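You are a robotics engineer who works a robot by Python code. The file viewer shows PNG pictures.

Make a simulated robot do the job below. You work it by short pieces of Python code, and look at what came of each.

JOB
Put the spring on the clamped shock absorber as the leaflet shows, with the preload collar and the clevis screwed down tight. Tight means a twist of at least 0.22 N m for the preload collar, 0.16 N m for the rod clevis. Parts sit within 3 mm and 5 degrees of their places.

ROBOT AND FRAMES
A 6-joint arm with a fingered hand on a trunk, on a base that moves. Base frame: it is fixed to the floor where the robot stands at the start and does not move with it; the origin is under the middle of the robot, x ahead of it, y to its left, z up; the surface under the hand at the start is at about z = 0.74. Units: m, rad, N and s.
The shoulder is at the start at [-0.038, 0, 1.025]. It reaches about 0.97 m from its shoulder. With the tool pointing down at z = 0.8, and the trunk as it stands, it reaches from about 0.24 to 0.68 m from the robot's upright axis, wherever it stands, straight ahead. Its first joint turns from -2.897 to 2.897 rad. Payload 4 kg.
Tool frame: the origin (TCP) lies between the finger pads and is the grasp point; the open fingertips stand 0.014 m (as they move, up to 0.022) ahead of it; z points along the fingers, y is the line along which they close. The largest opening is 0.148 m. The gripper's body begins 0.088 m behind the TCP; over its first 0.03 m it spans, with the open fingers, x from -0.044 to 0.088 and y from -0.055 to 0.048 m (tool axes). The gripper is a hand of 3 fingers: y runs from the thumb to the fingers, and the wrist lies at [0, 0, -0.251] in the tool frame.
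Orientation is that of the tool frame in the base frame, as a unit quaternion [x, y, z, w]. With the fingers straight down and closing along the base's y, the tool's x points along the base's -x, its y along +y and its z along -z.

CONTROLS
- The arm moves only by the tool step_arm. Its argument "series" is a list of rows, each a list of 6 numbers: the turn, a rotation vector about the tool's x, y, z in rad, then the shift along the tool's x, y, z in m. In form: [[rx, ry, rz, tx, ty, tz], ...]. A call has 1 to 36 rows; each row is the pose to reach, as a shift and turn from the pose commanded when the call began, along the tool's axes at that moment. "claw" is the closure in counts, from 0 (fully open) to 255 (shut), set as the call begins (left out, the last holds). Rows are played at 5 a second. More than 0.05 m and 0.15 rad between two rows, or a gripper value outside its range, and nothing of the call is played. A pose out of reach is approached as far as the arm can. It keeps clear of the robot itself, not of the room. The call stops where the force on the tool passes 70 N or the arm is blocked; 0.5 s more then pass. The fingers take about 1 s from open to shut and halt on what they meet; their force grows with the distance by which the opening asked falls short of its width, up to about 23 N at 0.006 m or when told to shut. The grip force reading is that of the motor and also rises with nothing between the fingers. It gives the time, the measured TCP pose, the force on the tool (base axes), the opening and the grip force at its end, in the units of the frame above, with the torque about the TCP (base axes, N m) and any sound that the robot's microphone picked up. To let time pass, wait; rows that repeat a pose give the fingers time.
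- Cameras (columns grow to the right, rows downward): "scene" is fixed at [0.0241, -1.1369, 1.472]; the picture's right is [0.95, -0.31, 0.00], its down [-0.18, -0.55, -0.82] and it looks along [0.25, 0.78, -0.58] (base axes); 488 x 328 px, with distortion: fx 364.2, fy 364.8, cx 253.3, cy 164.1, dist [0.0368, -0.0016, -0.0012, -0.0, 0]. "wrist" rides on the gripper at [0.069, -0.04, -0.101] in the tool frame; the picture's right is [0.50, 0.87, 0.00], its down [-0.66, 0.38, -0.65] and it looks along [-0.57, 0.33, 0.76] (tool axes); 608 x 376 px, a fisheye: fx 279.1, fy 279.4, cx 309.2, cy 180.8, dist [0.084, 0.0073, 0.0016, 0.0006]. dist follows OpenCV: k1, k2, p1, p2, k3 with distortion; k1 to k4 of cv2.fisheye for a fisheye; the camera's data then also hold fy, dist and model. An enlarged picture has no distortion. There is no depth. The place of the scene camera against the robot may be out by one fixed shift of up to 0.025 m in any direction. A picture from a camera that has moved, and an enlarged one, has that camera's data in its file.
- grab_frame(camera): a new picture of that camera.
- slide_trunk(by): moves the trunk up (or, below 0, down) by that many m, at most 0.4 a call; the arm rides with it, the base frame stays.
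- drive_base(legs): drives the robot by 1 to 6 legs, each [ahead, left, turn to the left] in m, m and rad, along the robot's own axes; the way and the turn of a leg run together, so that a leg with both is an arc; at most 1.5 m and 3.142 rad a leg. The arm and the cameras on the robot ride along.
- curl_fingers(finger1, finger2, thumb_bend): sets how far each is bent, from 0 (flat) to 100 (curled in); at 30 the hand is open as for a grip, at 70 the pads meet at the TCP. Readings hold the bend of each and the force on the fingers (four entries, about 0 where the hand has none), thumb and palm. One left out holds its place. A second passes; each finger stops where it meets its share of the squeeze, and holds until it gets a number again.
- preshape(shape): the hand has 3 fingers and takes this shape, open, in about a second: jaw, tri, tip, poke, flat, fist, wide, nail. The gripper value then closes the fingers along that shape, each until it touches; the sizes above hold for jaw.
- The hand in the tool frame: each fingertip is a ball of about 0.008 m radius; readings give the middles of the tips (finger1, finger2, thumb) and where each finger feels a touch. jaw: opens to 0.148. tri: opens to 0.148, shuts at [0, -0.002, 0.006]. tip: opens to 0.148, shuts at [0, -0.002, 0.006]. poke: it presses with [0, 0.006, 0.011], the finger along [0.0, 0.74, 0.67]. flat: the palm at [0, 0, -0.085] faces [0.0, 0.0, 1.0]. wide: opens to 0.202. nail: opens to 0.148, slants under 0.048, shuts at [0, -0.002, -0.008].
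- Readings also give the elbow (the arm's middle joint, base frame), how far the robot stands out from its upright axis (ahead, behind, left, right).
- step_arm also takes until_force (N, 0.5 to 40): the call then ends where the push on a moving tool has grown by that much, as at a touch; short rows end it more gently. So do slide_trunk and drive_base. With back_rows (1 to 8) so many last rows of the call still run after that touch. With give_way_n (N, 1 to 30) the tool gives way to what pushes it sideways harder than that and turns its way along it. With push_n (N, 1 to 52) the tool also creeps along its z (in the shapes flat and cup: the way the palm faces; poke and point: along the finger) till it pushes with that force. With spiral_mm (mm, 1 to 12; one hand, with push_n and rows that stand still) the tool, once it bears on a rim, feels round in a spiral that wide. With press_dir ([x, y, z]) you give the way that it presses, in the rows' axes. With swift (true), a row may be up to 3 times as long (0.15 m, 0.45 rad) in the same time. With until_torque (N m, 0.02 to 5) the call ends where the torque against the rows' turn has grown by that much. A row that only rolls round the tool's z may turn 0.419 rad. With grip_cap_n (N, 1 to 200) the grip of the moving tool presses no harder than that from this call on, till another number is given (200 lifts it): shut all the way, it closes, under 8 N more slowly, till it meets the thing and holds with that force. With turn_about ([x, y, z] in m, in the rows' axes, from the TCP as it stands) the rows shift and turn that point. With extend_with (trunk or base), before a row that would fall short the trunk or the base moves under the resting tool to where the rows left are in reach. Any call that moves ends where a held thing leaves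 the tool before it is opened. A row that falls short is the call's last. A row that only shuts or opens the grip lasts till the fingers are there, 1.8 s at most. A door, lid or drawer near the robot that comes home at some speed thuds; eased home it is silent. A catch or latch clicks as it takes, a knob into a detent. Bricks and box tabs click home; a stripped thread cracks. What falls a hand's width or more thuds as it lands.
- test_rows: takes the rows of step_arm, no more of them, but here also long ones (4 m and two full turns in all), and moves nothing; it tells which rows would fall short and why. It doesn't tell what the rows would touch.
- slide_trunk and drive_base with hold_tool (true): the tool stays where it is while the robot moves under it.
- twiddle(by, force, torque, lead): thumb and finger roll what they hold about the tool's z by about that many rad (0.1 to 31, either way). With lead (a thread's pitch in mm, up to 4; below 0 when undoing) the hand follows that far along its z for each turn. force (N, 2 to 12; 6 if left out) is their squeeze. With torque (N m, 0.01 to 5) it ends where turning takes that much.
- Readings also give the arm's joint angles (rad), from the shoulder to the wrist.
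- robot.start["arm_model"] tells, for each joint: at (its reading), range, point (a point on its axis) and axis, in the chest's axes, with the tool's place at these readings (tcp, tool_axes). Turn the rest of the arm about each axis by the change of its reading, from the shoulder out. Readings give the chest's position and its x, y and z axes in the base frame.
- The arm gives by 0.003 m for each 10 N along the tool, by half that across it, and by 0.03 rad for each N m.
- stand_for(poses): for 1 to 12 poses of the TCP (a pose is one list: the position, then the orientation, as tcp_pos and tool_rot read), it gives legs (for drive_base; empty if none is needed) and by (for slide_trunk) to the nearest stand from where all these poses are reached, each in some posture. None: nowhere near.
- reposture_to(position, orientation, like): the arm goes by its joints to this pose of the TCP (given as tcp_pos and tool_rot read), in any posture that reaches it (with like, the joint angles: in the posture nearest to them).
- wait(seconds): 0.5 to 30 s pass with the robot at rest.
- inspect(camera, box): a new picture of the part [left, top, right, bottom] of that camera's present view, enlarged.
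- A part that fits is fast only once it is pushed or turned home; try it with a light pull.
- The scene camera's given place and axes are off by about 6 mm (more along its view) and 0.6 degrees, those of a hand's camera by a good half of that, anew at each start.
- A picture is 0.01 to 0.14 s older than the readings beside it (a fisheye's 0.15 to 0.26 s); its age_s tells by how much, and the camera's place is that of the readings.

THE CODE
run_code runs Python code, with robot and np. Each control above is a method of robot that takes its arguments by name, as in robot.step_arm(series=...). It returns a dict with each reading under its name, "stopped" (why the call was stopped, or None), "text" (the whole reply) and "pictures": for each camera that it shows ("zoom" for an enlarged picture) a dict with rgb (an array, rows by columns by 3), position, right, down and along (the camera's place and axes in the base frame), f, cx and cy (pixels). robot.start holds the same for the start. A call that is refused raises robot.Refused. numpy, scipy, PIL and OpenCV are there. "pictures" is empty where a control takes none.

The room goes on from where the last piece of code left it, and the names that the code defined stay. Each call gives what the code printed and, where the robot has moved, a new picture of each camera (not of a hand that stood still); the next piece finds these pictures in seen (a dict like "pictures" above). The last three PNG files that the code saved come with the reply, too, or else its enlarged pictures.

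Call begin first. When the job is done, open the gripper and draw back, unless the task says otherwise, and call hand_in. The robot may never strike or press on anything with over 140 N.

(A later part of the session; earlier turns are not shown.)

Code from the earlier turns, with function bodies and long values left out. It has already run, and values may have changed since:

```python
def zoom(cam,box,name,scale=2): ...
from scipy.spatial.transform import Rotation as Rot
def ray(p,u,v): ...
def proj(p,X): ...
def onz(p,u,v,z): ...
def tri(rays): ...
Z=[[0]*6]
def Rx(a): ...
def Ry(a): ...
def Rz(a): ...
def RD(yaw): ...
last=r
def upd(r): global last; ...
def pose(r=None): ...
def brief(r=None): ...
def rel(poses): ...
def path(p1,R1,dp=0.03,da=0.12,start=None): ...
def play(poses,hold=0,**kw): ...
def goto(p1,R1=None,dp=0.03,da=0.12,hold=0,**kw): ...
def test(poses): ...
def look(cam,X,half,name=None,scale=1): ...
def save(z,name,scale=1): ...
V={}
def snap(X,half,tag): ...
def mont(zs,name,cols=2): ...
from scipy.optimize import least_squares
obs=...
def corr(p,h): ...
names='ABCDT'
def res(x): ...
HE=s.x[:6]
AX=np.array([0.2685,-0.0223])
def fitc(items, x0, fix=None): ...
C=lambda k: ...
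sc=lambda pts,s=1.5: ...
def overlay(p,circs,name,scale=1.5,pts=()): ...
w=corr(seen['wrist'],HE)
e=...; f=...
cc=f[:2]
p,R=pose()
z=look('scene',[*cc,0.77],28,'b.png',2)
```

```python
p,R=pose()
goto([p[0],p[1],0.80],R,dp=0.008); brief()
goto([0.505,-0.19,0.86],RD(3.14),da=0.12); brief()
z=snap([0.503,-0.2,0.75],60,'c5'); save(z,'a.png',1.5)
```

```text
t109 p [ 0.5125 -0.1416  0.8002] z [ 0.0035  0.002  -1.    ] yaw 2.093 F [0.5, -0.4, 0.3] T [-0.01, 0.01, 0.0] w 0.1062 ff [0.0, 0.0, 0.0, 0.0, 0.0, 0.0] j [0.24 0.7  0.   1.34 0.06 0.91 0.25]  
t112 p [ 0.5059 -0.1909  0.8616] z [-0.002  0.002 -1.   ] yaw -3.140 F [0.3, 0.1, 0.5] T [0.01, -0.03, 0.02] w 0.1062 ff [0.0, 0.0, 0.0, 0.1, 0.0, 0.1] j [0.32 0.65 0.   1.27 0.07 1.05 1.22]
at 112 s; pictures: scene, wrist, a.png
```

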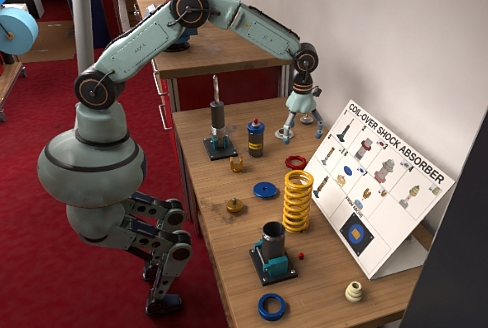

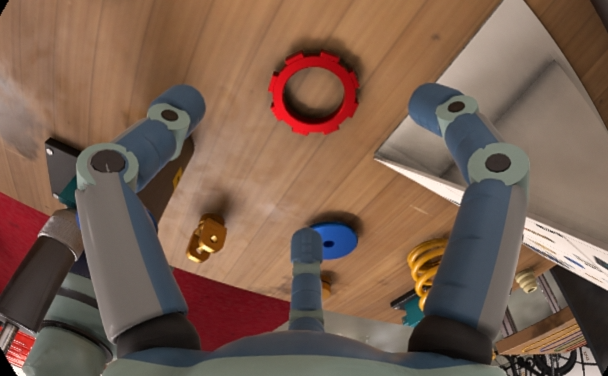

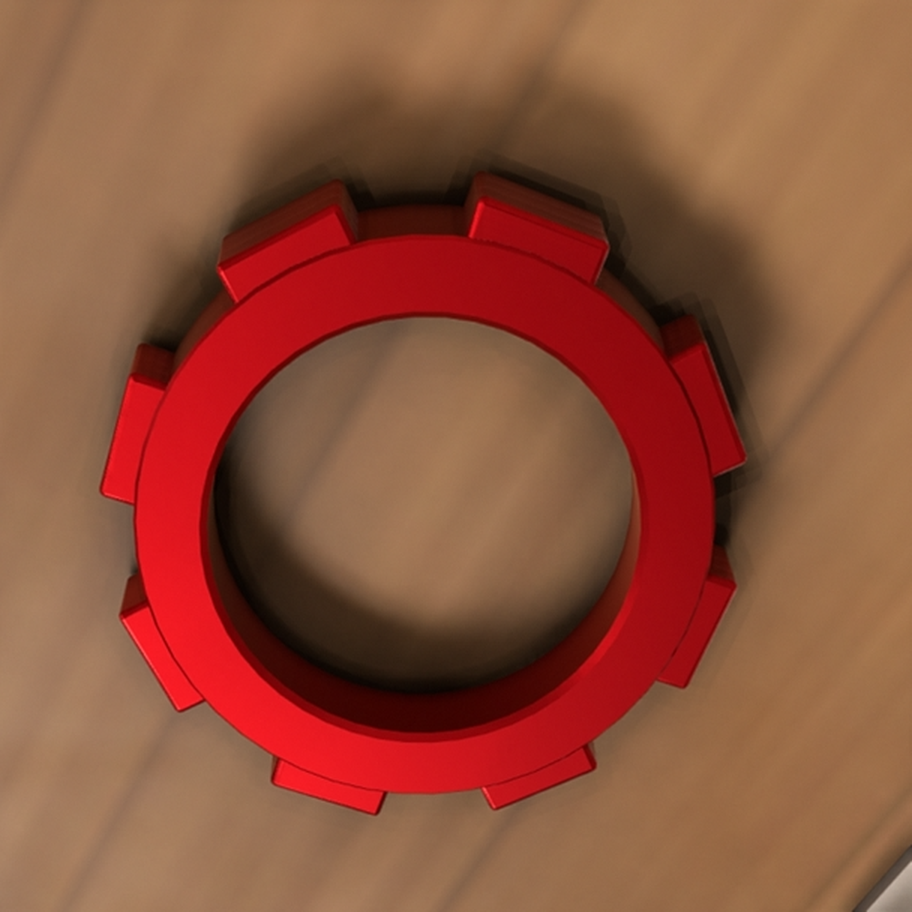

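```python
f,e=fitc([(C('c5'),sc([(420,235),(135,520),(715,510),(430,794),(235,302),(600,290),(205,702),(660,680)]))],[0.503,-0.2,0.752,0.033],{2:0.752}); print(f,e)
cc=f[:2]
goto([*cc,0.785],RD(3.14),dp=0.02); 
goto([*cc,0.785],RD(3.14),hold=1); brief()
z=snap([*cc,0.75],100,'c6')
def redmask(im):
    im=im.astype(float); return (im[...,0]>60)&(im[...,1]<0.33*im[...,0])&(im[...,2]<0.45*im[...,0])
m=redmask(z['rgb']); ys,xs=np.nonzero(m); print(onz(C('c6'),xs.mean(),ys.mean(),0.748))
overlay(C('c6'),[(*cc,0.752,0.033)],'a.png',1)
```

```text
[ 0.4991 -0.2001  0.752   0.0332] [-0.  -0.2 -0.1 -0.1  0.2 -0.1  0.1  0.2]
t114 p [ 0.4973 -0.1994  0.784 ] z [-0.002  0.002 -1.   ] yaw 3.142 F [-0.8, 0.3, 0.7] T [0.0, -0.01, 0.03] w 0.1062 ff [0.0, 0.0, 0.0, 0.0, 0.0, 0.0] j [0.33 0.74 0.   1.33 0.08 0.9  1.19]  
[ 0.5036 -0.1974  0.748 ]
at 115 s; pictures: scene, wrist, a.png
```

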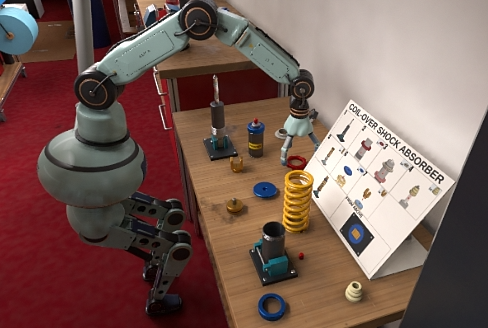

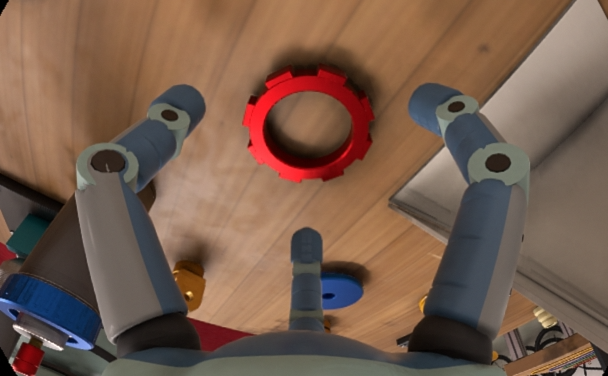

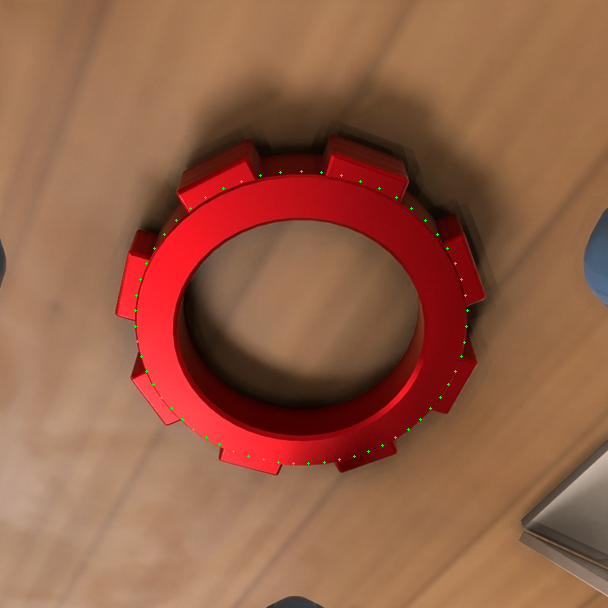

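```python
goto([*cc,0.752],RD(3.14),dp=0.003,until_force=2); brief()
p,R=pose(); goto([*cc,p[2]+0.0007],RD(3.14)); brief()
upd(robot.step_arm(series=Z*6,claw=255,grip_cap_n=8)); brief(); print(last['fingertips'],last['grasp_force'])
p,R=pose(); goto(p+[0,0,0.03],R,dp=0.008); brief(); print(last['fingertips'])
z=look('scene',[*cc,0.78],28,'b.png',2)
```

```text
t118 p [ 0.5005 -0.1998  0.7547] z [-0.     0.002 -1.   ] yaw 3.136 F [0.1, -0.4, 0.4] T [-0.02, -0.02, 0.02] w 0.1062 ff [0.3, 0.3, 0.1, 0.0, 0.1, 0.0] j [0.33 0.8  0.   1.31 0.08 0.86 1.18] STOP: stopped in row 11: the force on the tool changed by as much as was asked; the commanded pose now lies on the row's line, as far along as the tool got
   > touch: [-, [-0.0554, 0.0332, 0.0154], -]
   > stopped in row 11: the force on the tool changed by as much as was asked; the commanded pose now lies on the row's line, as far along as the tool got
t118 p [ 0.4985 -0.2007  0.7562] z [ 0.004 -0.006 -1.   ] yaw 3.140 F [0.2, 0.2, 0.5] T [0.01, -0.01, -0.01] w 0.1062 ff [0.0, 0.5, 0.0, 0.0, 0.0, 0.0] j [0.33 0.79 0.   1.33 0.08 0.84 1.19]  
   > touch: [-, [-0.059, 0.0286, 0.0146], -]
t121 p [ 0.4983 -0.2007  0.7562] z [ 0.002 -0.006 -1.   ] yaw 3.140 F [-0.31, -0.26, 0.64] T [-0.03, 0.0, 0.01] w 0.0699 ff [6.7, 7.0, 0.0, 0.1, 6.6, 0.0] j [0.33 0.79 0.   1.33 0.08 0.84 1.19]  
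   > touch: [[0.0311, 0.0179, 0.0061], [-0.0295, 0.0168, 0.0076], [0.0011, -0.0408, 0.0061]]
[[0.0365, 0.0225, 0.0065], [-0.0333, 0.0191, 0.006], [-0.0002, -0.0447, 0.0062]] 7.8
t122 p [ 0.4996 -0.2008  0.7858] z [ 0.004 -0.006 -1.   ] yaw 3.140 F [0.7, -0.4, -1.2] T [0.0, -0.01, -0.01] w 0.0699 ff [6.7, 6.1, 0.0, 0.1, 6.7, 0.0] j [0.33 0.74 0.   1.33 0.07 0.89 1.19]  
   > touch: [[0.0326, 0.0174, 0.0059], [-0.0289, 0.0165, 0.0063], [0.0005, -0.04, 0.0062]]
[[0.0365, 0.0225, 0.0065], [-0.0333, 0.0191, 0.006], [-0.0002, -0.0447, 0.0062]]
at 122 s; pictures: scene, wrist, b.png
```

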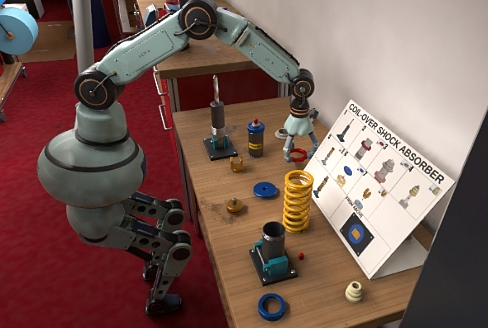

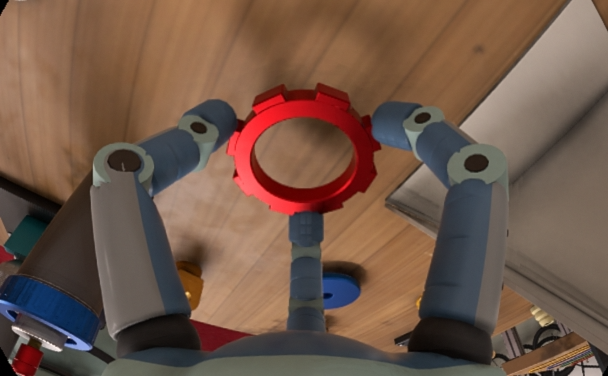

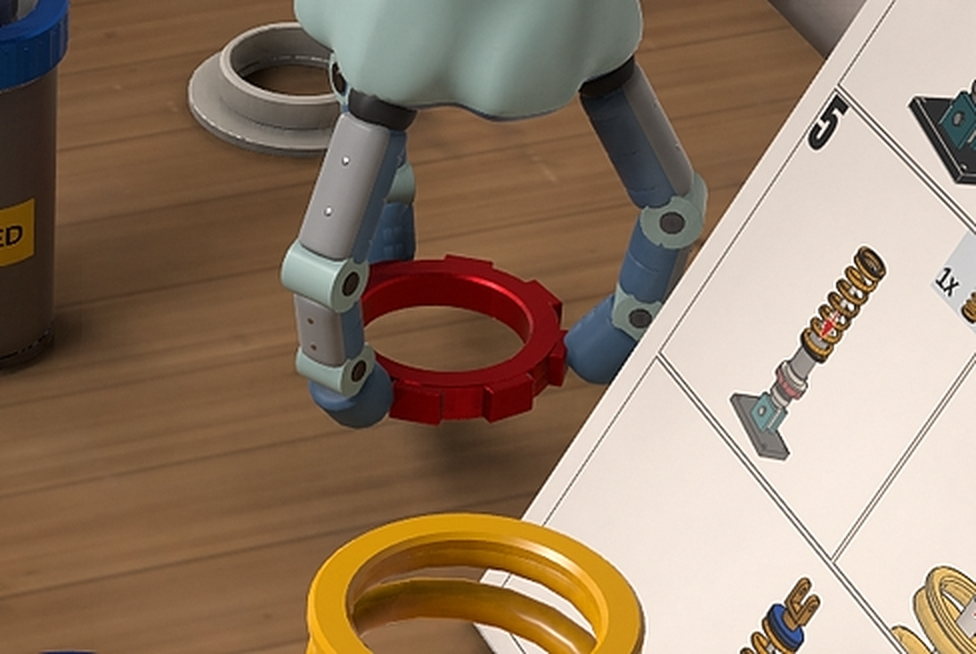

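```python
goto([0.50,-0.18,0.92],RD(3.14),dp=0.02); brief()
goto([0.48,0.15,0.92],RD(2.88),dp=0.025); brief()
upd(robot.drive_base(legs=[[-0.2,0,0]])); brief(); print(last['robot x, y, heading'])
print(test([(np.array([0.18,0.13,0.76]),RD(2.88))]))
```

```text
t124 p [ 0.497  -0.1806  0.9197] z [-0.002 -0.006 -1.   ] yaw -3.142 F [-0.3, -0.2, -0.2] T [0.02, 0.02, 0.0] w 0.0699 ff [6.7, 6.2, 0.0, 0.0, 6.6, 0.0] j [0.31 0.55 0.   1.27 0.06 1.14 1.23]  
   > touch: [[0.0317, 0.0186, 0.0055], [-0.029, 0.0172, 0.0064], [0.0018, -0.0403, 0.0059]]
t128 p [0.4828 0.1498 0.9206] z [ 0.0015  0.0042 -1.    ] yaw 2.887 F [-0.4, -0.7, -0.7] T [0.0, 0.0, 0.02] w 0.0699 ff [7.0, 6.7, 0.1, 0.1, 6.4, 0.0] j [-0.28  0.48  0.    1.39 -0.05  1.09  1.61]  
   > touch: [[0.0327, 0.0193, 0.006], [-0.0281, 0.0172, 0.0052], [0.0008, -0.0391, 0.0056]]
t130 p [0.2801 0.1513 0.9213] z [ 0.0015  0.0042 -1.    ] yaw 2.875 F [-0.3, -0.3, -0.6] T [0.0, 0.01, 0.0] w 0.0699 ff [6.9, 6.8, 0.0, 0.1, 6.4, 0.0] j [-0.28  0.48  0.    1.39 -0.05  1.09  1.6 ]  
   > touch: [[0.032, 0.0192, 0.0061], [-0.028, 0.0173, 0.0062], [0.0005, -0.039, 0.0054]]
[-0.2447, 0.003, -0.002]
every row is in reach
fingertips at the last pose, as now bent (base frame): [[0.222, 0.118, 0.754], [0.153, 0.103, 0.754], [0.169, 0.174, 0.754]]
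at 129 s; pictures: scene, wrist
```

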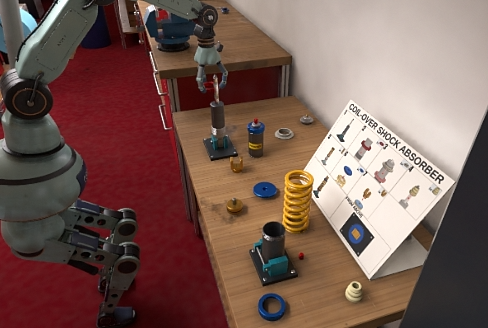

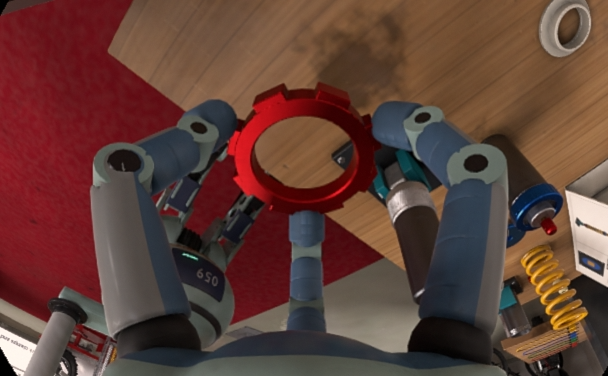

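```python
d2r=np.pi/180
def TP(c,phi,th,pc=(0,0.0225,0.006)):
    R=RD((270-phi)*d2r)@Rx(-th*d2r)
    return np.array(c,float)-R@np.array(pc),R
ps=[TP([0.18,0.13,0.80],180,30),TP([0.18,0.13,0.748],180,30),TP([0.18,0.13,1.05],180,30),TP([*AX,1.05],180,30),TP([*AX,0.84],180,30)]+[TP([*AX,0.83],f,33) for f in (210,240,180,150,120,90,60)]
print(test(ps))
goto([0.185,0.14,0.80],RD(2.88),dp=0.02); brief()
goto([0.185,0.14,0.765],RD(2.88),dp=0.02)
goto([0.185,0.14,0.75],RD(2.88),dp=0.002,until_force=2); brief()
```

```text
would fall short: row 5, 6, 9, 10, 11, 12 (row 5: the arm can't take that pose from this posture; short by 0.016 m and 0.0 rad; another posture of the arm reaches the last pose; with extend_with the robot looks for a place from which the rows are in reach)
fingertips at the last pose, as now bent (base frame): [[0.301, -0.041, 0.829], [0.242, -0.003, 0.828], [0.297, 0.027, 0.793]]
t132 p [0.1848 0.1375 0.7976] z [ 0.0015  0.0042 -1.    ] yaw 2.875 F [0.0, -0.1, 0.1] T [0.02, 0.0, 0.0] w 0.0698 ff [6.8, 6.3, 0.0, 0.1, 6.7, 0.0] j [-0.29  0.45  0.    1.87 -0.08  0.64  1.66]  
   > touch: [[0.032, 0.0184, 0.0059], [-0.0292, 0.0161, 0.0059], [0.0014, -0.04, 0.0056]]
t135 p [0.1852 0.1411 0.7553] z [-0.0015 -0.0042 -1.    ] yaw 2.887 F [0.2, -0.3, -0.1] T [-0.03, -0.01, -0.03] w 0.0696 ff [7.8, 6.6, 0.0, 0.1, 7.1, 0.1] j [-0.3   0.55  0.    1.86 -0.11  0.56  1.7 ] STOP: stopped in row 8: the force on the tool changed by as much as was asked; the commanded pose now lies on the row's line, as far along as the tool got
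   > touch: [[0.0326, 0.0179, 0.0068], [-0.0292, 0.0168, 0.0067], [0.0016, -0.0402, 0.0058]]
   > stopped in row 8: the force on the tool changed by as much as was asked; the commanded pose now lies on the row's line, as far along as the tool got
at 135 s; pictures: scene, wrist
```

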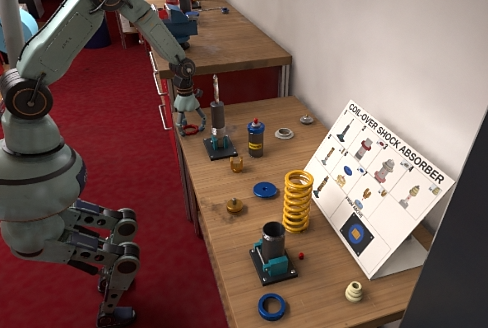

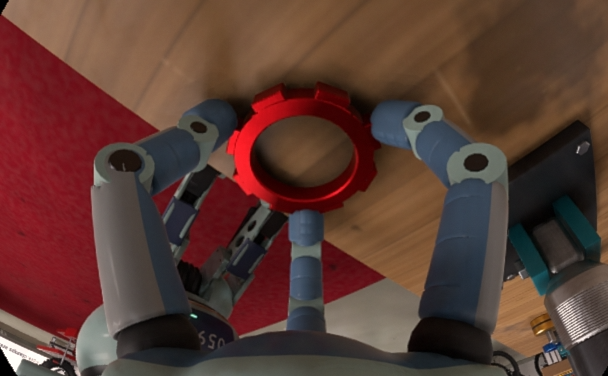

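```python
upd(robot.step_arm(series=Z*5,claw=70)); brief()
p,R=pose(); goto(p+[0,0,0.09],R,dp=0.015); brief()
AM=robot.start['arm_model']
def fk(q,cp,cA):
    M=np.eye(3); t=np.zeros(3); pts=[]
    for i in range(7):
        a=np.array(AM['axis'][i]); pt=np.array(AM['point'][i])
        pts.append(M@pt+t)
        if np.linalg.norm(a)<0.5: continue
        Ri=Rot.from_rotvec(a/np.linalg.norm(a)*(q[i]-AM['at'][i])).as_matrix()
        t=t+M@(pt-Ri@pt); M=M@Ri
    Cm=np.array(cA).T
    return cp+Cm@(M@np.array(AM['tcp'])+t), Cm@M@np.array(AM['tool_axes']).T,[cp+Cm@x for x in pts]
def chest(r=None):
    r=r or last; return np.array(r['chest position']),np.array(r['chest axes'])
print(fk(last['joint angles'],*chest())[:2],pose(),chest())
def ik(p,R,q0,ch):
    idx=[0,1,3,4,5,6]
    def res(x):
        q=np.zeros(7);q[idx]=x
        a,b,_=fk(q,*ch); return np.r_[(a-p)*3,Rot.from_matrix(b.T@R).as_rotvec()]
    s=least_squares(res,np.array(q0)[idx],method='lm'); q=np.zeros(7);q[idx]=s.x
    return q,np.linalg.norm(s.fun)
z=snap([0.185,0.14,0.75],70,'c7'); save(z,'a.png',1.5)
for dx,dz in [(0,0),(-0.1,0),(0,-0.12),(-0.08,-0.12)]:
    ch=(chest()[0]+[dx,0,dz],chest()[1]); print(dx,dz)
    q=np.array([0,0.3,0,1.5,0,1,0.])
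    for c,f in [([0.185,0.14,0.748],180),([0.185,0.14,1.05],180),([*AX,1.05],180)]+[([*AX,0.835],f) for f in (210,180,150,120,90,60,30)]:
        q,e=ik(*TP(c,f,32),q,ch); print('  ',np.round(c,2),f,np.round(q,2),round(e,3))
```

```text
t137 p [0.1852 0.1411 0.7551] z [-0.0017 -0.0022 -1.    ] yaw 2.883 F [0.15, -0.02, 0.54] T [-0.05, -0.02, 0.02] w 0.1079 ff [0.0, 0.0, 0.0, 0.0, 0.2, 0.1] j [-0.3   0.55  0.    1.86 -0.11  0.56  1.7 ]  
t138 p [0.1855 0.1409 0.8432] z [ 0.0003 -0.002  -1.    ] yaw 2.883 F [-0.4, -0.2, 0.3] T [-0.01, 0.0, 0.0] w 0.1079 ff [0.1, 0.1, 0.0, 0.0, 0.0, 0.1] j [-0.31  0.37  0.    1.85 -0.09  0.75  1.68]  
(array([0.1833, 0.1413, 0.8428]), array([[ 0.9667,  0.2556, -0.0036],
       [ 0.2556, -0.9668, -0.003 ],
       [-0.0042,  0.0019, -1.    ]])) (array([0.1855, 0.1409, 0.8432]), array([[ 0.9667,  0.2558,  0.0003],
       [ 0.2558, -0.9667, -0.002 ],
       [-0.0003,  0.002 , -1.    ]])) (array([-0.315 ,  0.0007,  1.0301]), array([[ 0.9823, -0.0017, -0.1873],
       [ 0.0017,  1.    ,  0.    ],
       [ 0.1873, -0.0003,  0.9823]]))
0 0
   [0.18 0.14 0.75] 180 [-0.41  0.51  0.    2.34  0.61 -0.49 -0.25] 0.0
   [0.18 0.14 1.05] 180 [-0.48 -0.2   0.    2.13 -0.59  0.6   0.87] 0.0
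   [ 0.27 -0.02  1.05] 180 [ 0.06 -0.08  0.    1.97  0.09  0.5  -0.13] 0.0
   [ 0.27 -0.02  0.84] 210 [ 0.24  0.37  0.    2.08  1.39  0.42 -2.03] 0.0
   [ 0.27 -0.02  0.84] 180 [ 0.06  0.31  0.    2.18  2.77  0.11 -2.82] 0.0
   [ 0.27 -0.02  0.84] 150 [-0.13  0.35  0.    2.1   7.95 -0.35 -7.39] 0.0
   [ 0.27 -0.02  0.84] 120 [-0.24  0.47  0.    1.87  8.43 -0.71 -7.35] 0.0
   [ 0.27 -0.02  0.84] 90 [-0.24  0.62  0.    1.54  8.74 -1.06 -7.19] 0.0
   [ 0.27 -0.02  0.84] 60 [-0.18  0.8   0.    1.18  8.97 -1.39 -6.97] 0.0
   [ 0.27 -0.02  0.84] 30 [-0.08  0.97  0.    0.82  9.18 -1.68 -6.69] 0.0
-0.1 0
   [0.18 0.14 0.75] 180 [-0.32  0.59  0.    2.03  0.82 -0.3  -0.56] 0.0
   [0.18 0.14 1.05] 180 [-0.37  0.03  0.    1.85  2.7  -0.6  -2.49] 0.0
   [ 0.27 -0.02  1.05] 180 [ 0.05  0.17  0.    1.63  3.2  -0.6  -3.23] 0.0
   [ 0.27 -0.02  0.84] 210 [ 0.19  0.54  0.    1.71  4.15 -0.46 -4.72] 0.0
   [ 0.27 -0.02  0.84] 180 [ 0.05  0.48  0.    1.83  3.5  -0.09 -3.53] 0.0
   [ 0.27 -0.02  0.84] 150 [-0.11  0.52  0.    1.74 -1.01  0.4   1.52] 0.0
   [ 0.27 -0.02  0.84] 120 [-0.2   0.66  0.    1.46 -0.82  0.82  1.81] 0.0
   [ 0.27 -0.02  0.84] 90 [-0.21  0.88  0.    1.01 -0.62  1.26  2.02] 0.0
   [ 0.27 -0.02  0.84] 60 [-0.16  1.26  0.    0.21 -0.47  1.81  2.21] 0.04
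   [ 0.27 -0.02  0.84] 30 [-0.08  1.25  0.    0.21 -0.27  1.9   2.65] 0.166
0 -0.12
   [0.18 0.14 0.75] 180 [-0.44  0.16  0.    2.35  1.35 -0.3  -1.02] 0.0
   [0.18 0.14 1.05] 180 [-0.52 -0.27  0.    1.86  2.71 -0.93 -2.47] 0.0
   [ 0.27 -0.02  1.05] 180 [ 0.07 -0.15  0.    1.7   3.2  -0.84 -3.23] 0.0
   [ 0.27 -0.02  0.84] 210 [ 0.25  0.13  0.    2.    4.01 -0.57 -4.59] 0.0
   [ 0.27 -0.02  0.84] 180 [ 0.06  0.06  0.    2.11  3.33 -0.23 -3.37] 0.0
   [ 0.27 -0.02  0.84] 150 [-0.14  0.11  0.    2.03  2.32 -0.49 -1.81] 0.0
   [ 0.27 -0.02  0.84] 120 [-0.25  0.26  0.    1.8   2.36 -0.89 -1.35] 0.0
   [ 0.27 -0.02  0.84] 90 [-0.25  0.45  0.    1.47  2.52 -1.26 -1.06] 0.0
   [ 0.27 -0.02  0.84] 60 [-0.19  0.66  0.    1.09  2.69 -1.6  -0.78] 0.0
   [ 0.27 -0.02  0.84] 30 [-0.09  0.86  0.    0.68  2.88 -1.92 -0.46] 0.0
-0.08 -0.12
   [0.18 0.14 0.75] 180 [-0.35  0.28  0.    2.11  8.   -0.24 -7.74] 0.0
   [0.18 0.14 1.05] 180 [-0.41 -0.08  0.    1.64  9.08 -0.91 -8.9 ] 0.0
   [ 0.27 -0.02  1.05] 180 [ 0.05  0.07  0.    1.43  9.47 -0.9  -9.5 ] 0.0
   [ 0.27 -0.02  0.84] 210 [  0.21   0.31   0.     1.72  10.15  -0.62 -10.69] 0.0
   [ 0.27 -0.02  0.84] 180 [ 0.05  0.23  0.    1.83  9.53 -0.33 -9.56] 0.0
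   [ 0.27 -0.02  0.84] 150 [-0.12  0.29  0.    1.75  8.74 -0.56 -8.27] 0.0
   [ 0.27 -0.02  0.84] 120 [-0.21  0.44  0.    1.48  8.72 -0.97 -7.78] 0.0
   [ 0.27 -0.02  0.84] 90 [-0.22  0.68  0.    1.05  8.83 -1.4  -7.48] 0.0
   [ 0.27 -0.02  0.84] 60 [-0.17  1.09  0.    0.21  8.93 -1.97 -7.29] 0.023
   [ 0.27 -0.02  0.84] 30 [-0.08  1.09  0.    0.21  9.13 -2.07 -6.82] 0.15
at 139 s; pictures: scene, wrist, a.png
```

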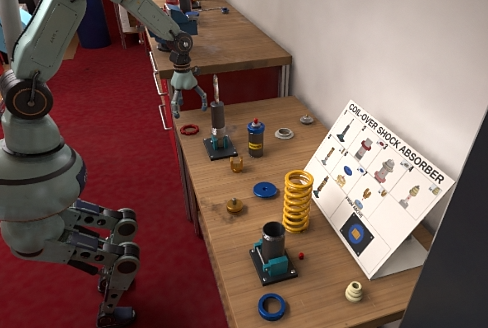

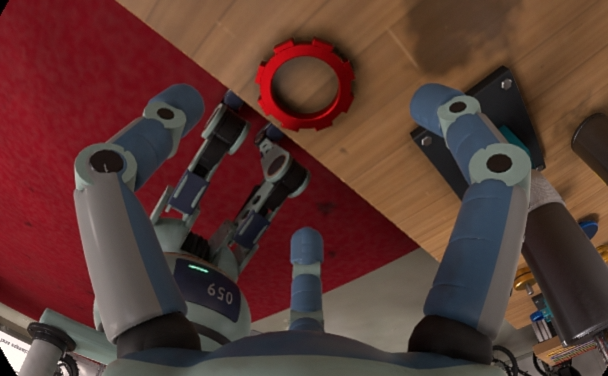

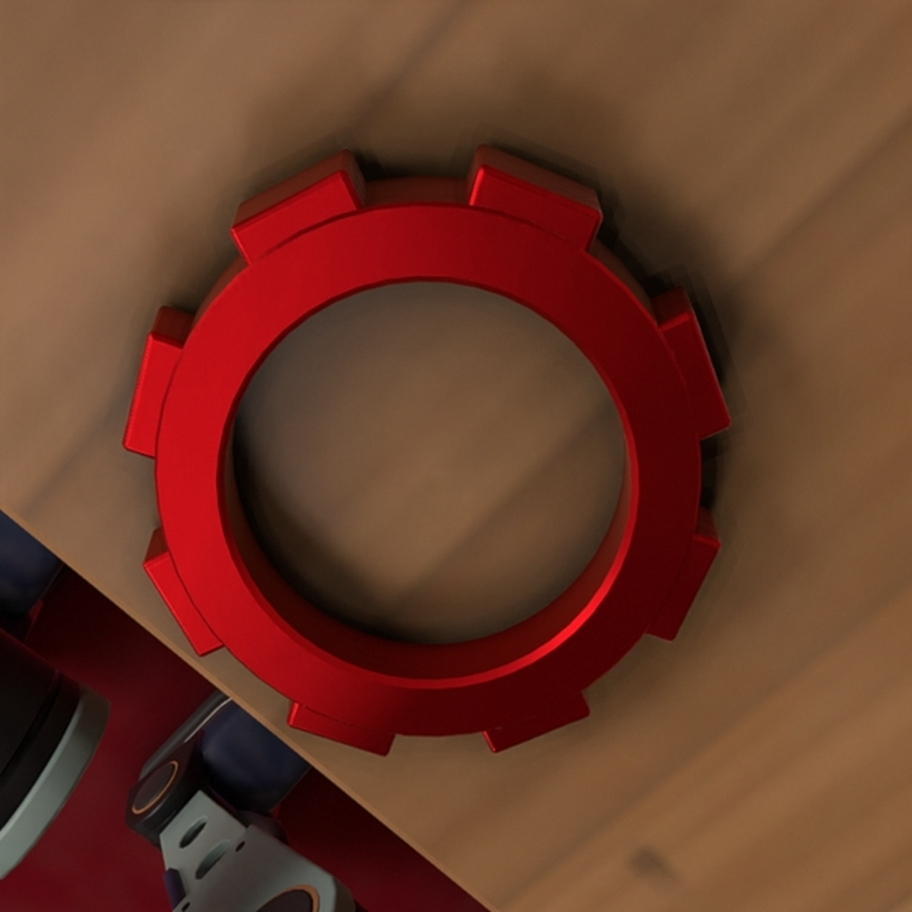

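```python
f,e=fitc([(C('c7'),sc([(415,203),(156,480),(701,470),(435,735),(247,264),(590,250),(222,645),(648,632)]))],[0.185,0.14,0.752,0.033],{2:0.752}); print(f,e)
cc=f[:2]
for a,b in [((362,208),(470,205)),((156,457),(165,555)),((701,440),(693,535)),((392,735),(485,730))]:
    P=[onz(C('c7'),*np.array(x)/1.5,0.752)[:2]-cc for x in (a,b)]
    an=[np.degrees(np.arctan2(x[1],x[0])) for x in P]; print(an,np.mean(an)%45)
print('edge',onz(C('c7'),0,510/1.5,0.74),onz(C('c7'),495/1.5,911/1.5,0.74))
upd(robot.slide_trunk(by=-0.13,hold_tool=True)); brief(); print(chest(),last['trunk travel left (down, up)'],last['robot x, y, heading'])
def iks(lst,ch=None,q=None):
    q=np.array(q if q is not None else last['joint angles']); ch=ch or chest()
    for p,R in lst:
        q,e=ik(p,R,q,ch)
        if q[5]<0: q[5]*=-1;q[4]+=np.pi;q[6]+=np.pi
        q[4]=(q[4]+np.pi)%(2*np.pi)-np.pi;q[6]=(q[6]+np.pi)%(2*np.pi)-np.pi
        print('  ',np.round(p,2),np.round(q,2),round(e,3))
for dy in (0,-0.1):
  print(dy)
  iks([TP(c,f,32) for c,f in [([*cc,0.748],180),([*cc,0.748],135),([*cc,1.05],135),([*AX,1.05],135)]+[([*AX,0.835],f) for f in (210,180,150,120,90,60,30)]],(chest()[0]+[0,dy,0],chest()[1]))
```

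```text
[0.1849 0.1433 0.752  0.0332] [-0.3 -0.1 -0.1 -0.2  0.1  0.2  0.2  0.2]
[np.float64(57.56695587168809), np.float64(37.09163553585507)] 2.329295703771578
[np.float64(126.63071160073783), np.float64(147.9009997394881)] 2.2658556701129555
[np.float64(-32.35795382543621), np.float64(-52.85985463330775)] 2.39109577062802
[np.float64(-143.66127911551695), np.float64(-121.78586891704786)] 2.276425983717587
edge [0.1403 0.178  0.74  ] [0.1415 0.0856 0.74  ]
t142 p [0.1848 0.1398 0.8447] z [ 0.002   0.0003 -1.    ] yaw 2.883 F [1.8, 0.5, 0.8] T [-0.01, -0.02, -0.01] w 0.1079 ff [0.1, 0.0, 0.0, 0.0, 0.1, 0.0] j [-0.35  0.09  0.    1.77 -0.1   1.06  1.7 ]  
(array([-0.2951,  0.    ,  0.8969]), array([[ 0.9714, -0.0017, -0.2375],
       [ 0.0017,  1.    ,  0.    ],
       [ 0.2375, -0.0004,  0.9714]])) [-0.046, 0.271] [-0.2467, -0.0014, 0.0]
0
   [0.16 0.14 0.74] [-0.49  0.05  0.    2.39 -1.67  0.34  2.03] 0.0
   [0.17 0.16 0.74] [-0.68  0.25  0.    2.08 -1.03  0.85  2.24] 0.0
   [0.17 0.16 1.04] [-0.8  -0.08  0.    1.58 -0.73  1.5   1.64] 0.0
   [ 0.25 -0.01  1.04] [-0.26 -0.1   0.    1.55 -0.58  1.21  1.17] 0.0
   [ 0.25 -0.03  0.83] [ 0.27  0.02  0.    2.05  0.87  0.6  -1.45] 0.0
   [ 0.25 -0.02  0.83] [ 0.06 -0.06  0.    2.15  0.19  0.26 -0.23] 0.0
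   [ 0.25 -0.01  0.83] [-0.16 -0.01  0.    2.08 -0.82  0.52  1.33] 0.0
   [ 0.26 -0.    0.83] [-0.27  0.15  0.    1.85 -0.79  0.92  1.8 ] 0.0
   [ 0.27 -0.    0.83] [-0.27  0.34  0.    1.54 -0.63  1.27  2.1 ] 0.0
   [ 0.28 -0.    0.83] [-0.2   0.53  0.    1.18 -0.45  1.59  2.38] 0.0
   [ 0.29 -0.01  0.83] [-0.09  0.7   0.    0.85 -0.26  1.86  2.7 ] 0.0
-0.1
   [0.16 0.14 0.74] [-0.73  0.18  0.    2.22 -1.41  0.51  1.95] 0.0
   [0.17 0.16 0.74] [-0.84  0.4   0.    1.85 -0.92  1.    2.24] 0.0
   [0.17 0.16 1.04] [-0.97  0.14  0.    1.34 -0.75  1.63  1.74] 0.0
   [ 0.25 -0.01  1.04] [-0.52 -0.    0.    1.44 -0.67  1.36  1.39] 0.0
   [ 0.25 -0.03  0.83] [-0.   -0.02  0.    2.09  0.7   0.42 -1.11] 0.0
   [ 0.25 -0.02  0.83] [-0.23 -0.04  0.    2.13 -0.56  0.31  0.7 ] 0.0
   [ 0.25 -0.01  0.83] [-0.42  0.07  0.    2.   -0.9   0.7   1.57] 0.0
   [ 0.26 -0.    0.83] [-0.48  0.24  0.    1.73 -0.78  1.08  1.94] 0.0
   [ 0.27 -0.    0.83] [-0.45  0.44  0.    1.39 -0.61  1.41  2.22] 0.0
   [ 0.28 -0.    0.83] [-0.36  0.63  0.    1.02 -0.43  1.72  2.5 ] 0.0
   [ 0.29 -0.01  0.83] [-0.25  0.79  0.    0.69 -0.22  1.96  2.85] 0.0
at 142 s; pictures: scene, wrist
```

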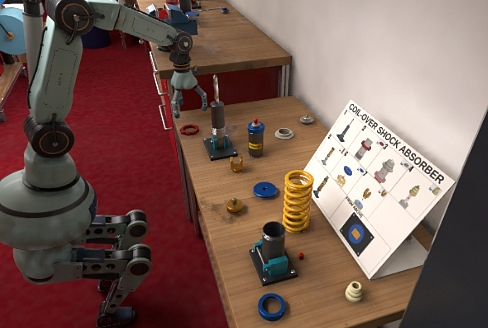

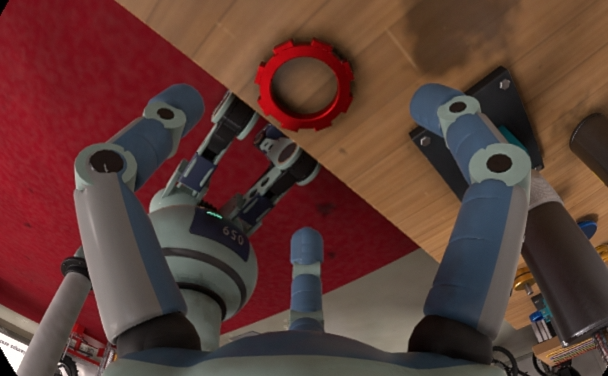

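```python
upd(robot.curl_fingers(finger1=44,finger2=44,thumb_bend=18)); print(last['fingertips'])
PH=137.3;TH=32
goto(*TP([*cc,0.87],PH,TH),dp=0.02,da=0.08); brief()
goto(*TP([*cc,0.79],PH,TH),dp=0.015); brief()
p,R=pose(); print([p+R@np.array(t) for t in last['fingertips']])
z=look('scene',[*cc,0.79],35,'b.png',2)
```

```text
[[0.049, 0.0277, 0.0055], [-0.0474, 0.028, 0.0061], [0.0005, -0.0725, 0.0051]]
t146 p [0.1689 0.1577 0.8639] z [ 0.3881 -0.3588 -0.8489] yaw 2.316 F [0.4, -0.3, -0.4] T [0.01, 0.0, 0.06] w 0.113 ff [0.1, 0.0, 0.0, 0.0, 0.0, 0.0] j [-0.72  0.03  0.    1.98 -0.84  1.06  1.92]  
t148 p [0.169  0.159  0.7823] z [ 0.3871 -0.3593 -0.8492] yaw 2.314 F [0.2, -0.6, 0.2] T [-0.01, 0.0, 0.02] w 0.1205 ff [0.1, 0.0, 0.1, 0.0, 0.0, 0.0] j [-0.69  0.16  0.    2.07 -0.96  0.9   2.11]  
[array([0.2216, 0.1772, 0.7921]), array([0.1568, 0.1059, 0.7921]), array([0.1074, 0.2158, 0.7317])]
at 148 s; pictures: scene, wrist, b.png
```

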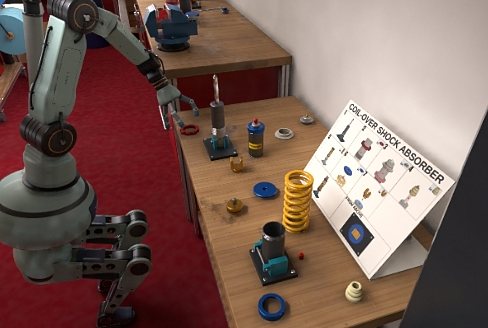

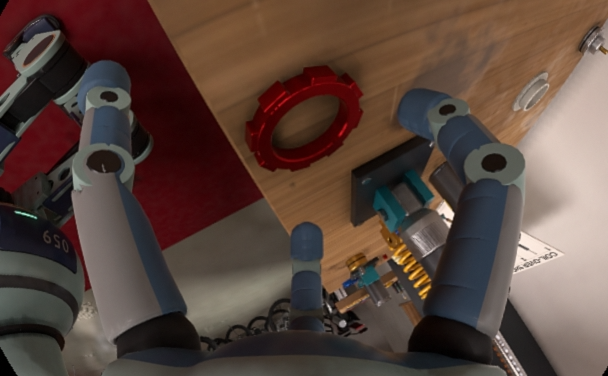

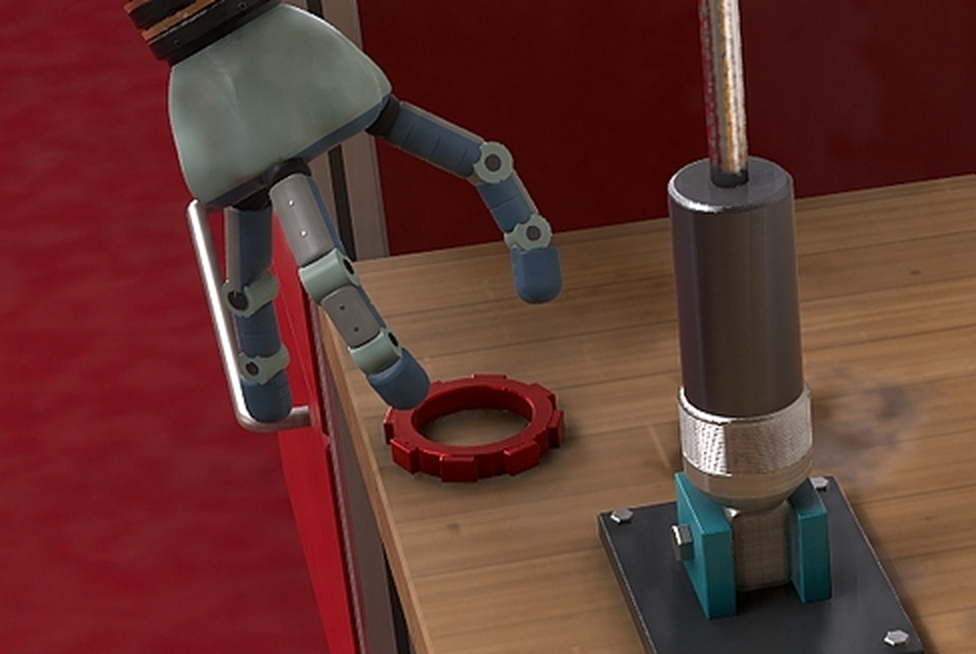

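```python
goto(*TP([*cc,0.76],PH,TH),dp=0.01); 
goto(*TP([*cc,0.74],PH,TH),dp=0.002,until_force=2); brief()
p,R=pose(); tips=[p+R@np.array(t) for t in last['fingertips']]; print(tips,p+R@[0,0.0225,0.006])
z=snap([*cc,0.75],110,'c8')
overlay(C('c8'),[(*cc,0.752,0.033)],'a.png',pts=tips)
z=look('scene',[*cc,0.76],22,'b.png',2)
```

```text
t151 p [0.1693 0.1578 0.7389] z [ 0.3973 -0.3568 -0.8455] yaw 2.315 F [0.7, 0.2, 1.5] T [-0.1, -0.01, 0.03] w 0.1215 ff [0.0, 1.9, 0.0, 0.1, 0.1, 0.0] j [-0.67  0.24  0.    2.11 -1.07  0.83  2.24] STOP: stopped in row 9: the force on the tool changed by as much as was asked; the commanded pose now lies on the row's line, as far along as the tool got
   > touch: [-, [-0.0534, 0.0253, 0.015], -]
   > stopped in row 9: the force on the tool changed by as much as was asked; the commanded pose now lies on the row's line, as far along as the tool got
[array([0.2218, 0.176 , 0.7494]), array([0.157 , 0.1046, 0.7483]), array([0.1072, 0.2152, 0.6889])] [0.1856 0.1427 0.7458]
at 152 s; pictures: scene, wrist, a.png, b.png
```

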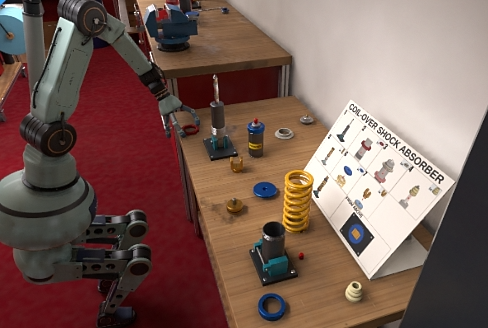

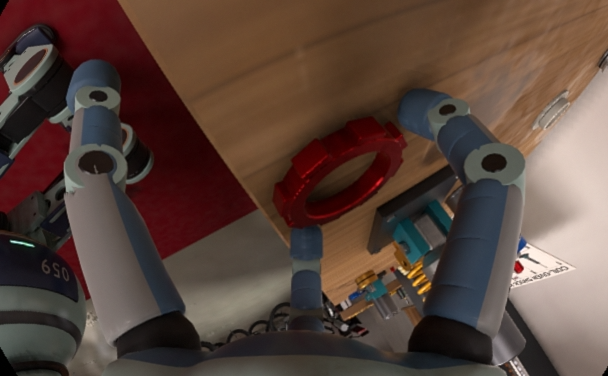

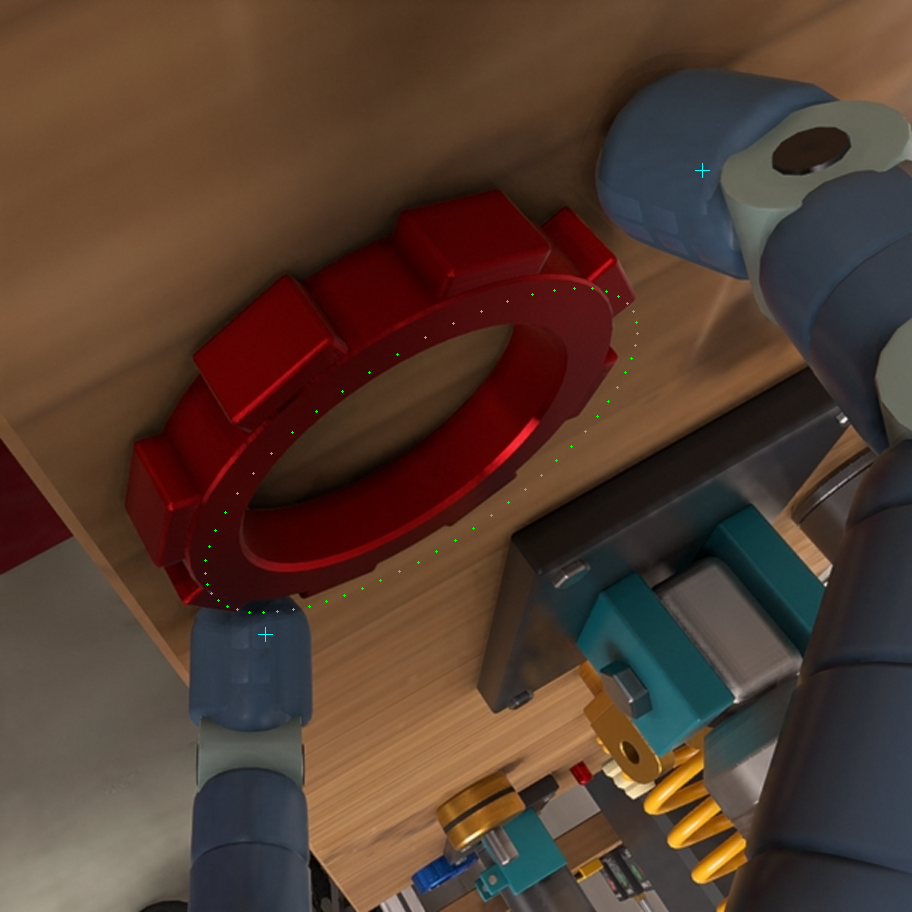

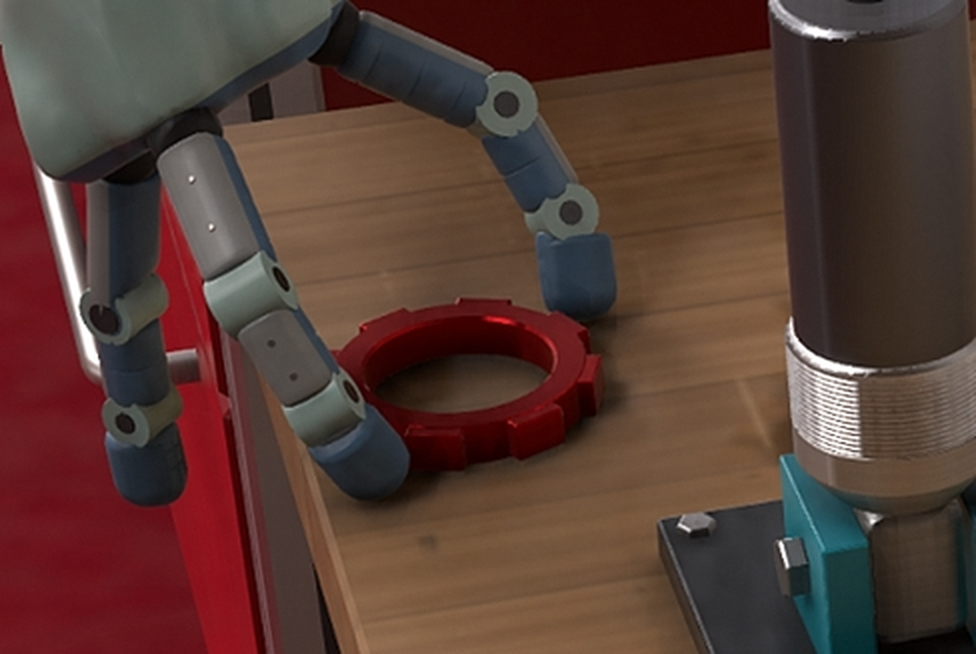

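```python
obs['side1']=dict(D=(654/1.5,66/1.5),A=(357/1.5,184/1.5))
obs['side1a']=dict(A=(95/1.5,256/1.5))
obs['c8']=dict(B=(571/1.5,576/1.5),A=(522/1.5,701/1.5))
cobs={'c7':sc([(415,203),(156,480),(701,470),(435,735),(247,264),(590,250),(222,645),(648,632)]),
      'c8':sc([(440,301),(330,360),(250,435),(195,520),(190,570),(560,275),(612,320),(590,385),(520,462),(380,560)])}
def calib(obs,cobs):
    ks=sorted(set(obs)|set(cobs))
    def res(x):
        h=x[:6];P=dict(zip(names,x[6:21].reshape(-1,3)));c=x[21:25];nz=x[25:].reshape(-1,6);e=[]
        for i,k in enumerate(ks):
            q=corr(corr(V[k],h),nz[i])
            for n,uv in obs.get(k,{}).items(): e+=list((proj(q,P[n])[0]-uv)/1.0)
            for u,v in cobs.get(k,[]): e.append((np.hypot(*(onz(q,u,v,c[2])[:2]-c[:2]))-c[3])/0.0004)
        return np.r_[e,h[:3]/0.003,h[3:]/0.006,(nz[:,:3]/0.0005).ravel(),(nz[:,3:]/0.002).ravel(),(c[2]-0.752)/0.001]
    x0=np.r_[HE,0.2282,-0.0829,0.755,0.2276,0.0381,0.755,0.3097,-0.0821,0.755,0.3092,0.0386,0.755,*AX,1.024,*cc,0.752,0.033,np.zeros(6*len(ks))]
    s=least_squares(res,x0,x_scale=0.001)
    print(s.x[:6]);print(s.x[6:21].reshape(-1,3),s.x[6:18].reshape(-1,3).mean(0));print(s.x[21:25]);print(dict(zip(ks,s.x[25:].reshape(-1,6))));print(np.round(s.fun[:85],1))
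    return s
s=calib(obs,cobs)
```

```text
[ 0.0012  0.0004 -0.0057  0.0016  0.0025 -0.0005]
[[ 0.2278 -0.0831  0.7532]
 [ 0.2276  0.0392  0.7532]
 [ 0.31   -0.0831  0.7527]
 [ 0.3104  0.0388  0.7531]
 [ 0.2685 -0.0221  1.025 ]] [ 0.269 -0.022  0.753]
[0.1847 0.1426 0.7508 0.0339]
{'A_sh': array([-0.    , -0.0002, -0.0002,  0.0019, -0.0005, -0.0014]), 'c7': array([ 0.    ,  0.0001,  0.0003, -0.0007,  0.0001,  0.    ]), 'c8': array([ 0.0006,  0.0002, -0.0005, -0.0007,  0.0024,  0.0004]), 's0': array([-0.    , -0.0001,  0.    ,  0.0006, -0.    , -0.0001]), 's1': array([ 0.0002,  0.0005,  0.0001, -0.0018, -0.0003, -0.0013]), 's2': array([-0.0003,  0.0001, -0.    ,  0.0001,  0.0006,  0.001 ]), 's3': array([-0.0001,  0.0004,  0.    , -0.0013, -0.0004,  0.0002]), 's4': array([-0.0003, -0.0007,  0.0001,  0.0004, -0.0005,  0.0006]), 'side1': array([-0.    , -0.0001,  0.    ,  0.0008, -0.0001,  0.0001]), 'side1a': array([-0.0002, -0.0002, -0.    ,  0.0009, -0.001 ,  0.0002])}
[-0.5 -0.1  0.1 -0.3 -0.1 -0.2  0.3  0.1 -0.4 -0.  -0.1 -0.3  0.7  1.   0.8  0.7  0.5 -0.1 -0.1  0.2 -0.5  1.8 -0.5 -1.3 -0.2 -1.2 -0.4  0.9 -1.6
  0.6  0.   0.  -0.7 -0.2  0.6 -0.1 -0.   0.  -0.1  0.2 -0.2 -0.4 -0.3  0.3  0.5  0.4  0.6  0.5  0.3 -0.6  0.   0.1 -0.8  0.1  0.2 -0.4  0.   0.3
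 -0.3  0.2 -0.1  0.4 -0.1 -0.1  0.1  0.7  0.3  0.4 -0.4 -1.3 -0.1 -0.   0.1 -0.3 -0.2 -0.2  0.4  0.1 -1.9  0.3  0.4 -0.1 -0.1 -0.4 -0.3]
at 152 s; pictures: none, as the robot has not moved
```

```python
HE=s.x[:6]; AX=np.array([0.2688,-0.022]); cc=s.x[21:23]
goto(*TP([*cc,0.7492],PH,TH),hold=1,grip_cap_n=10); brief()
p,R=pose(); print(p+R@[0,0.0225,0.006])
upd(robot.curl_fingers(finger1=58,finger2=58)); brief(); print(last['fingertips'],last['bend'])
upd(robot.wait(seconds=0.5)); brief(); print(last['fingertips'],last['bend'])
z=snap([*cc,0.75],110,'c9'); save(z,'a.png',1.5)
z=look('scene',[*cc,0.76],22,'b.png',2)
```

```text
t153 p [0.168  0.1572 0.7427] z [ 0.3863 -0.356  -0.8509] yaw 2.318 F [-0.1, 0.0, -0.2] T [0.02, 0.02, 0.03] w 0.1215 ff [0.0, 0.1, 0.0, 0.0, 0.1, 0.0] j [-0.67  0.23  0.    2.1  -1.05  0.83  2.21]  
[0.1844 0.142  0.7494]
t154 p [0.1681 0.1571 0.7431] z [ 0.3863 -0.356  -0.8509] yaw 2.318 F [0.16, 0.1, 0.44] T [-0.06, 0.02, -0.02] w 0.1143 ff [2.8, 3.0, 0.0, 0.0, 0.1, 0.1] j [-0.67  0.23  0.    2.1  -1.05  0.83  2.21]  
   > touch: [[0.035, 0.0232, 0.0064], [-0.0359, 0.0228, 0.0083], -]
[[0.0412, 0.0225, 0.0062], [-0.0398, 0.0231, 0.0065], [-0.0002, -0.0982, -0.0029]] [49.0, 49.0, 29.0]
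t154 p [0.1681 0.1571 0.7432] z [ 0.3901 -0.3545 -0.8498] yaw 2.316 F [0.46, -0.8, 1.65] T [-0.07, 0.0, 0.01] w 0.114 ff [2.9, 3.5, 0.0, 0.0, 0.0, 0.0] j [-0.67  0.23  0.    2.1  -1.05  0.83  2.21]  
   > touch: [[0.0349, 0.0229, 0.0058], [-0.0357, 0.0218, 0.0077], -]
[[0.0412, 0.0225, 0.0062], [-0.0396, 0.0224, 0.0058], [-0.0002, -0.0982, -0.0029]] [49.0, 50.0, 30.0]
at 155 s; pictures: scene, wrist, a.png, b.png
```

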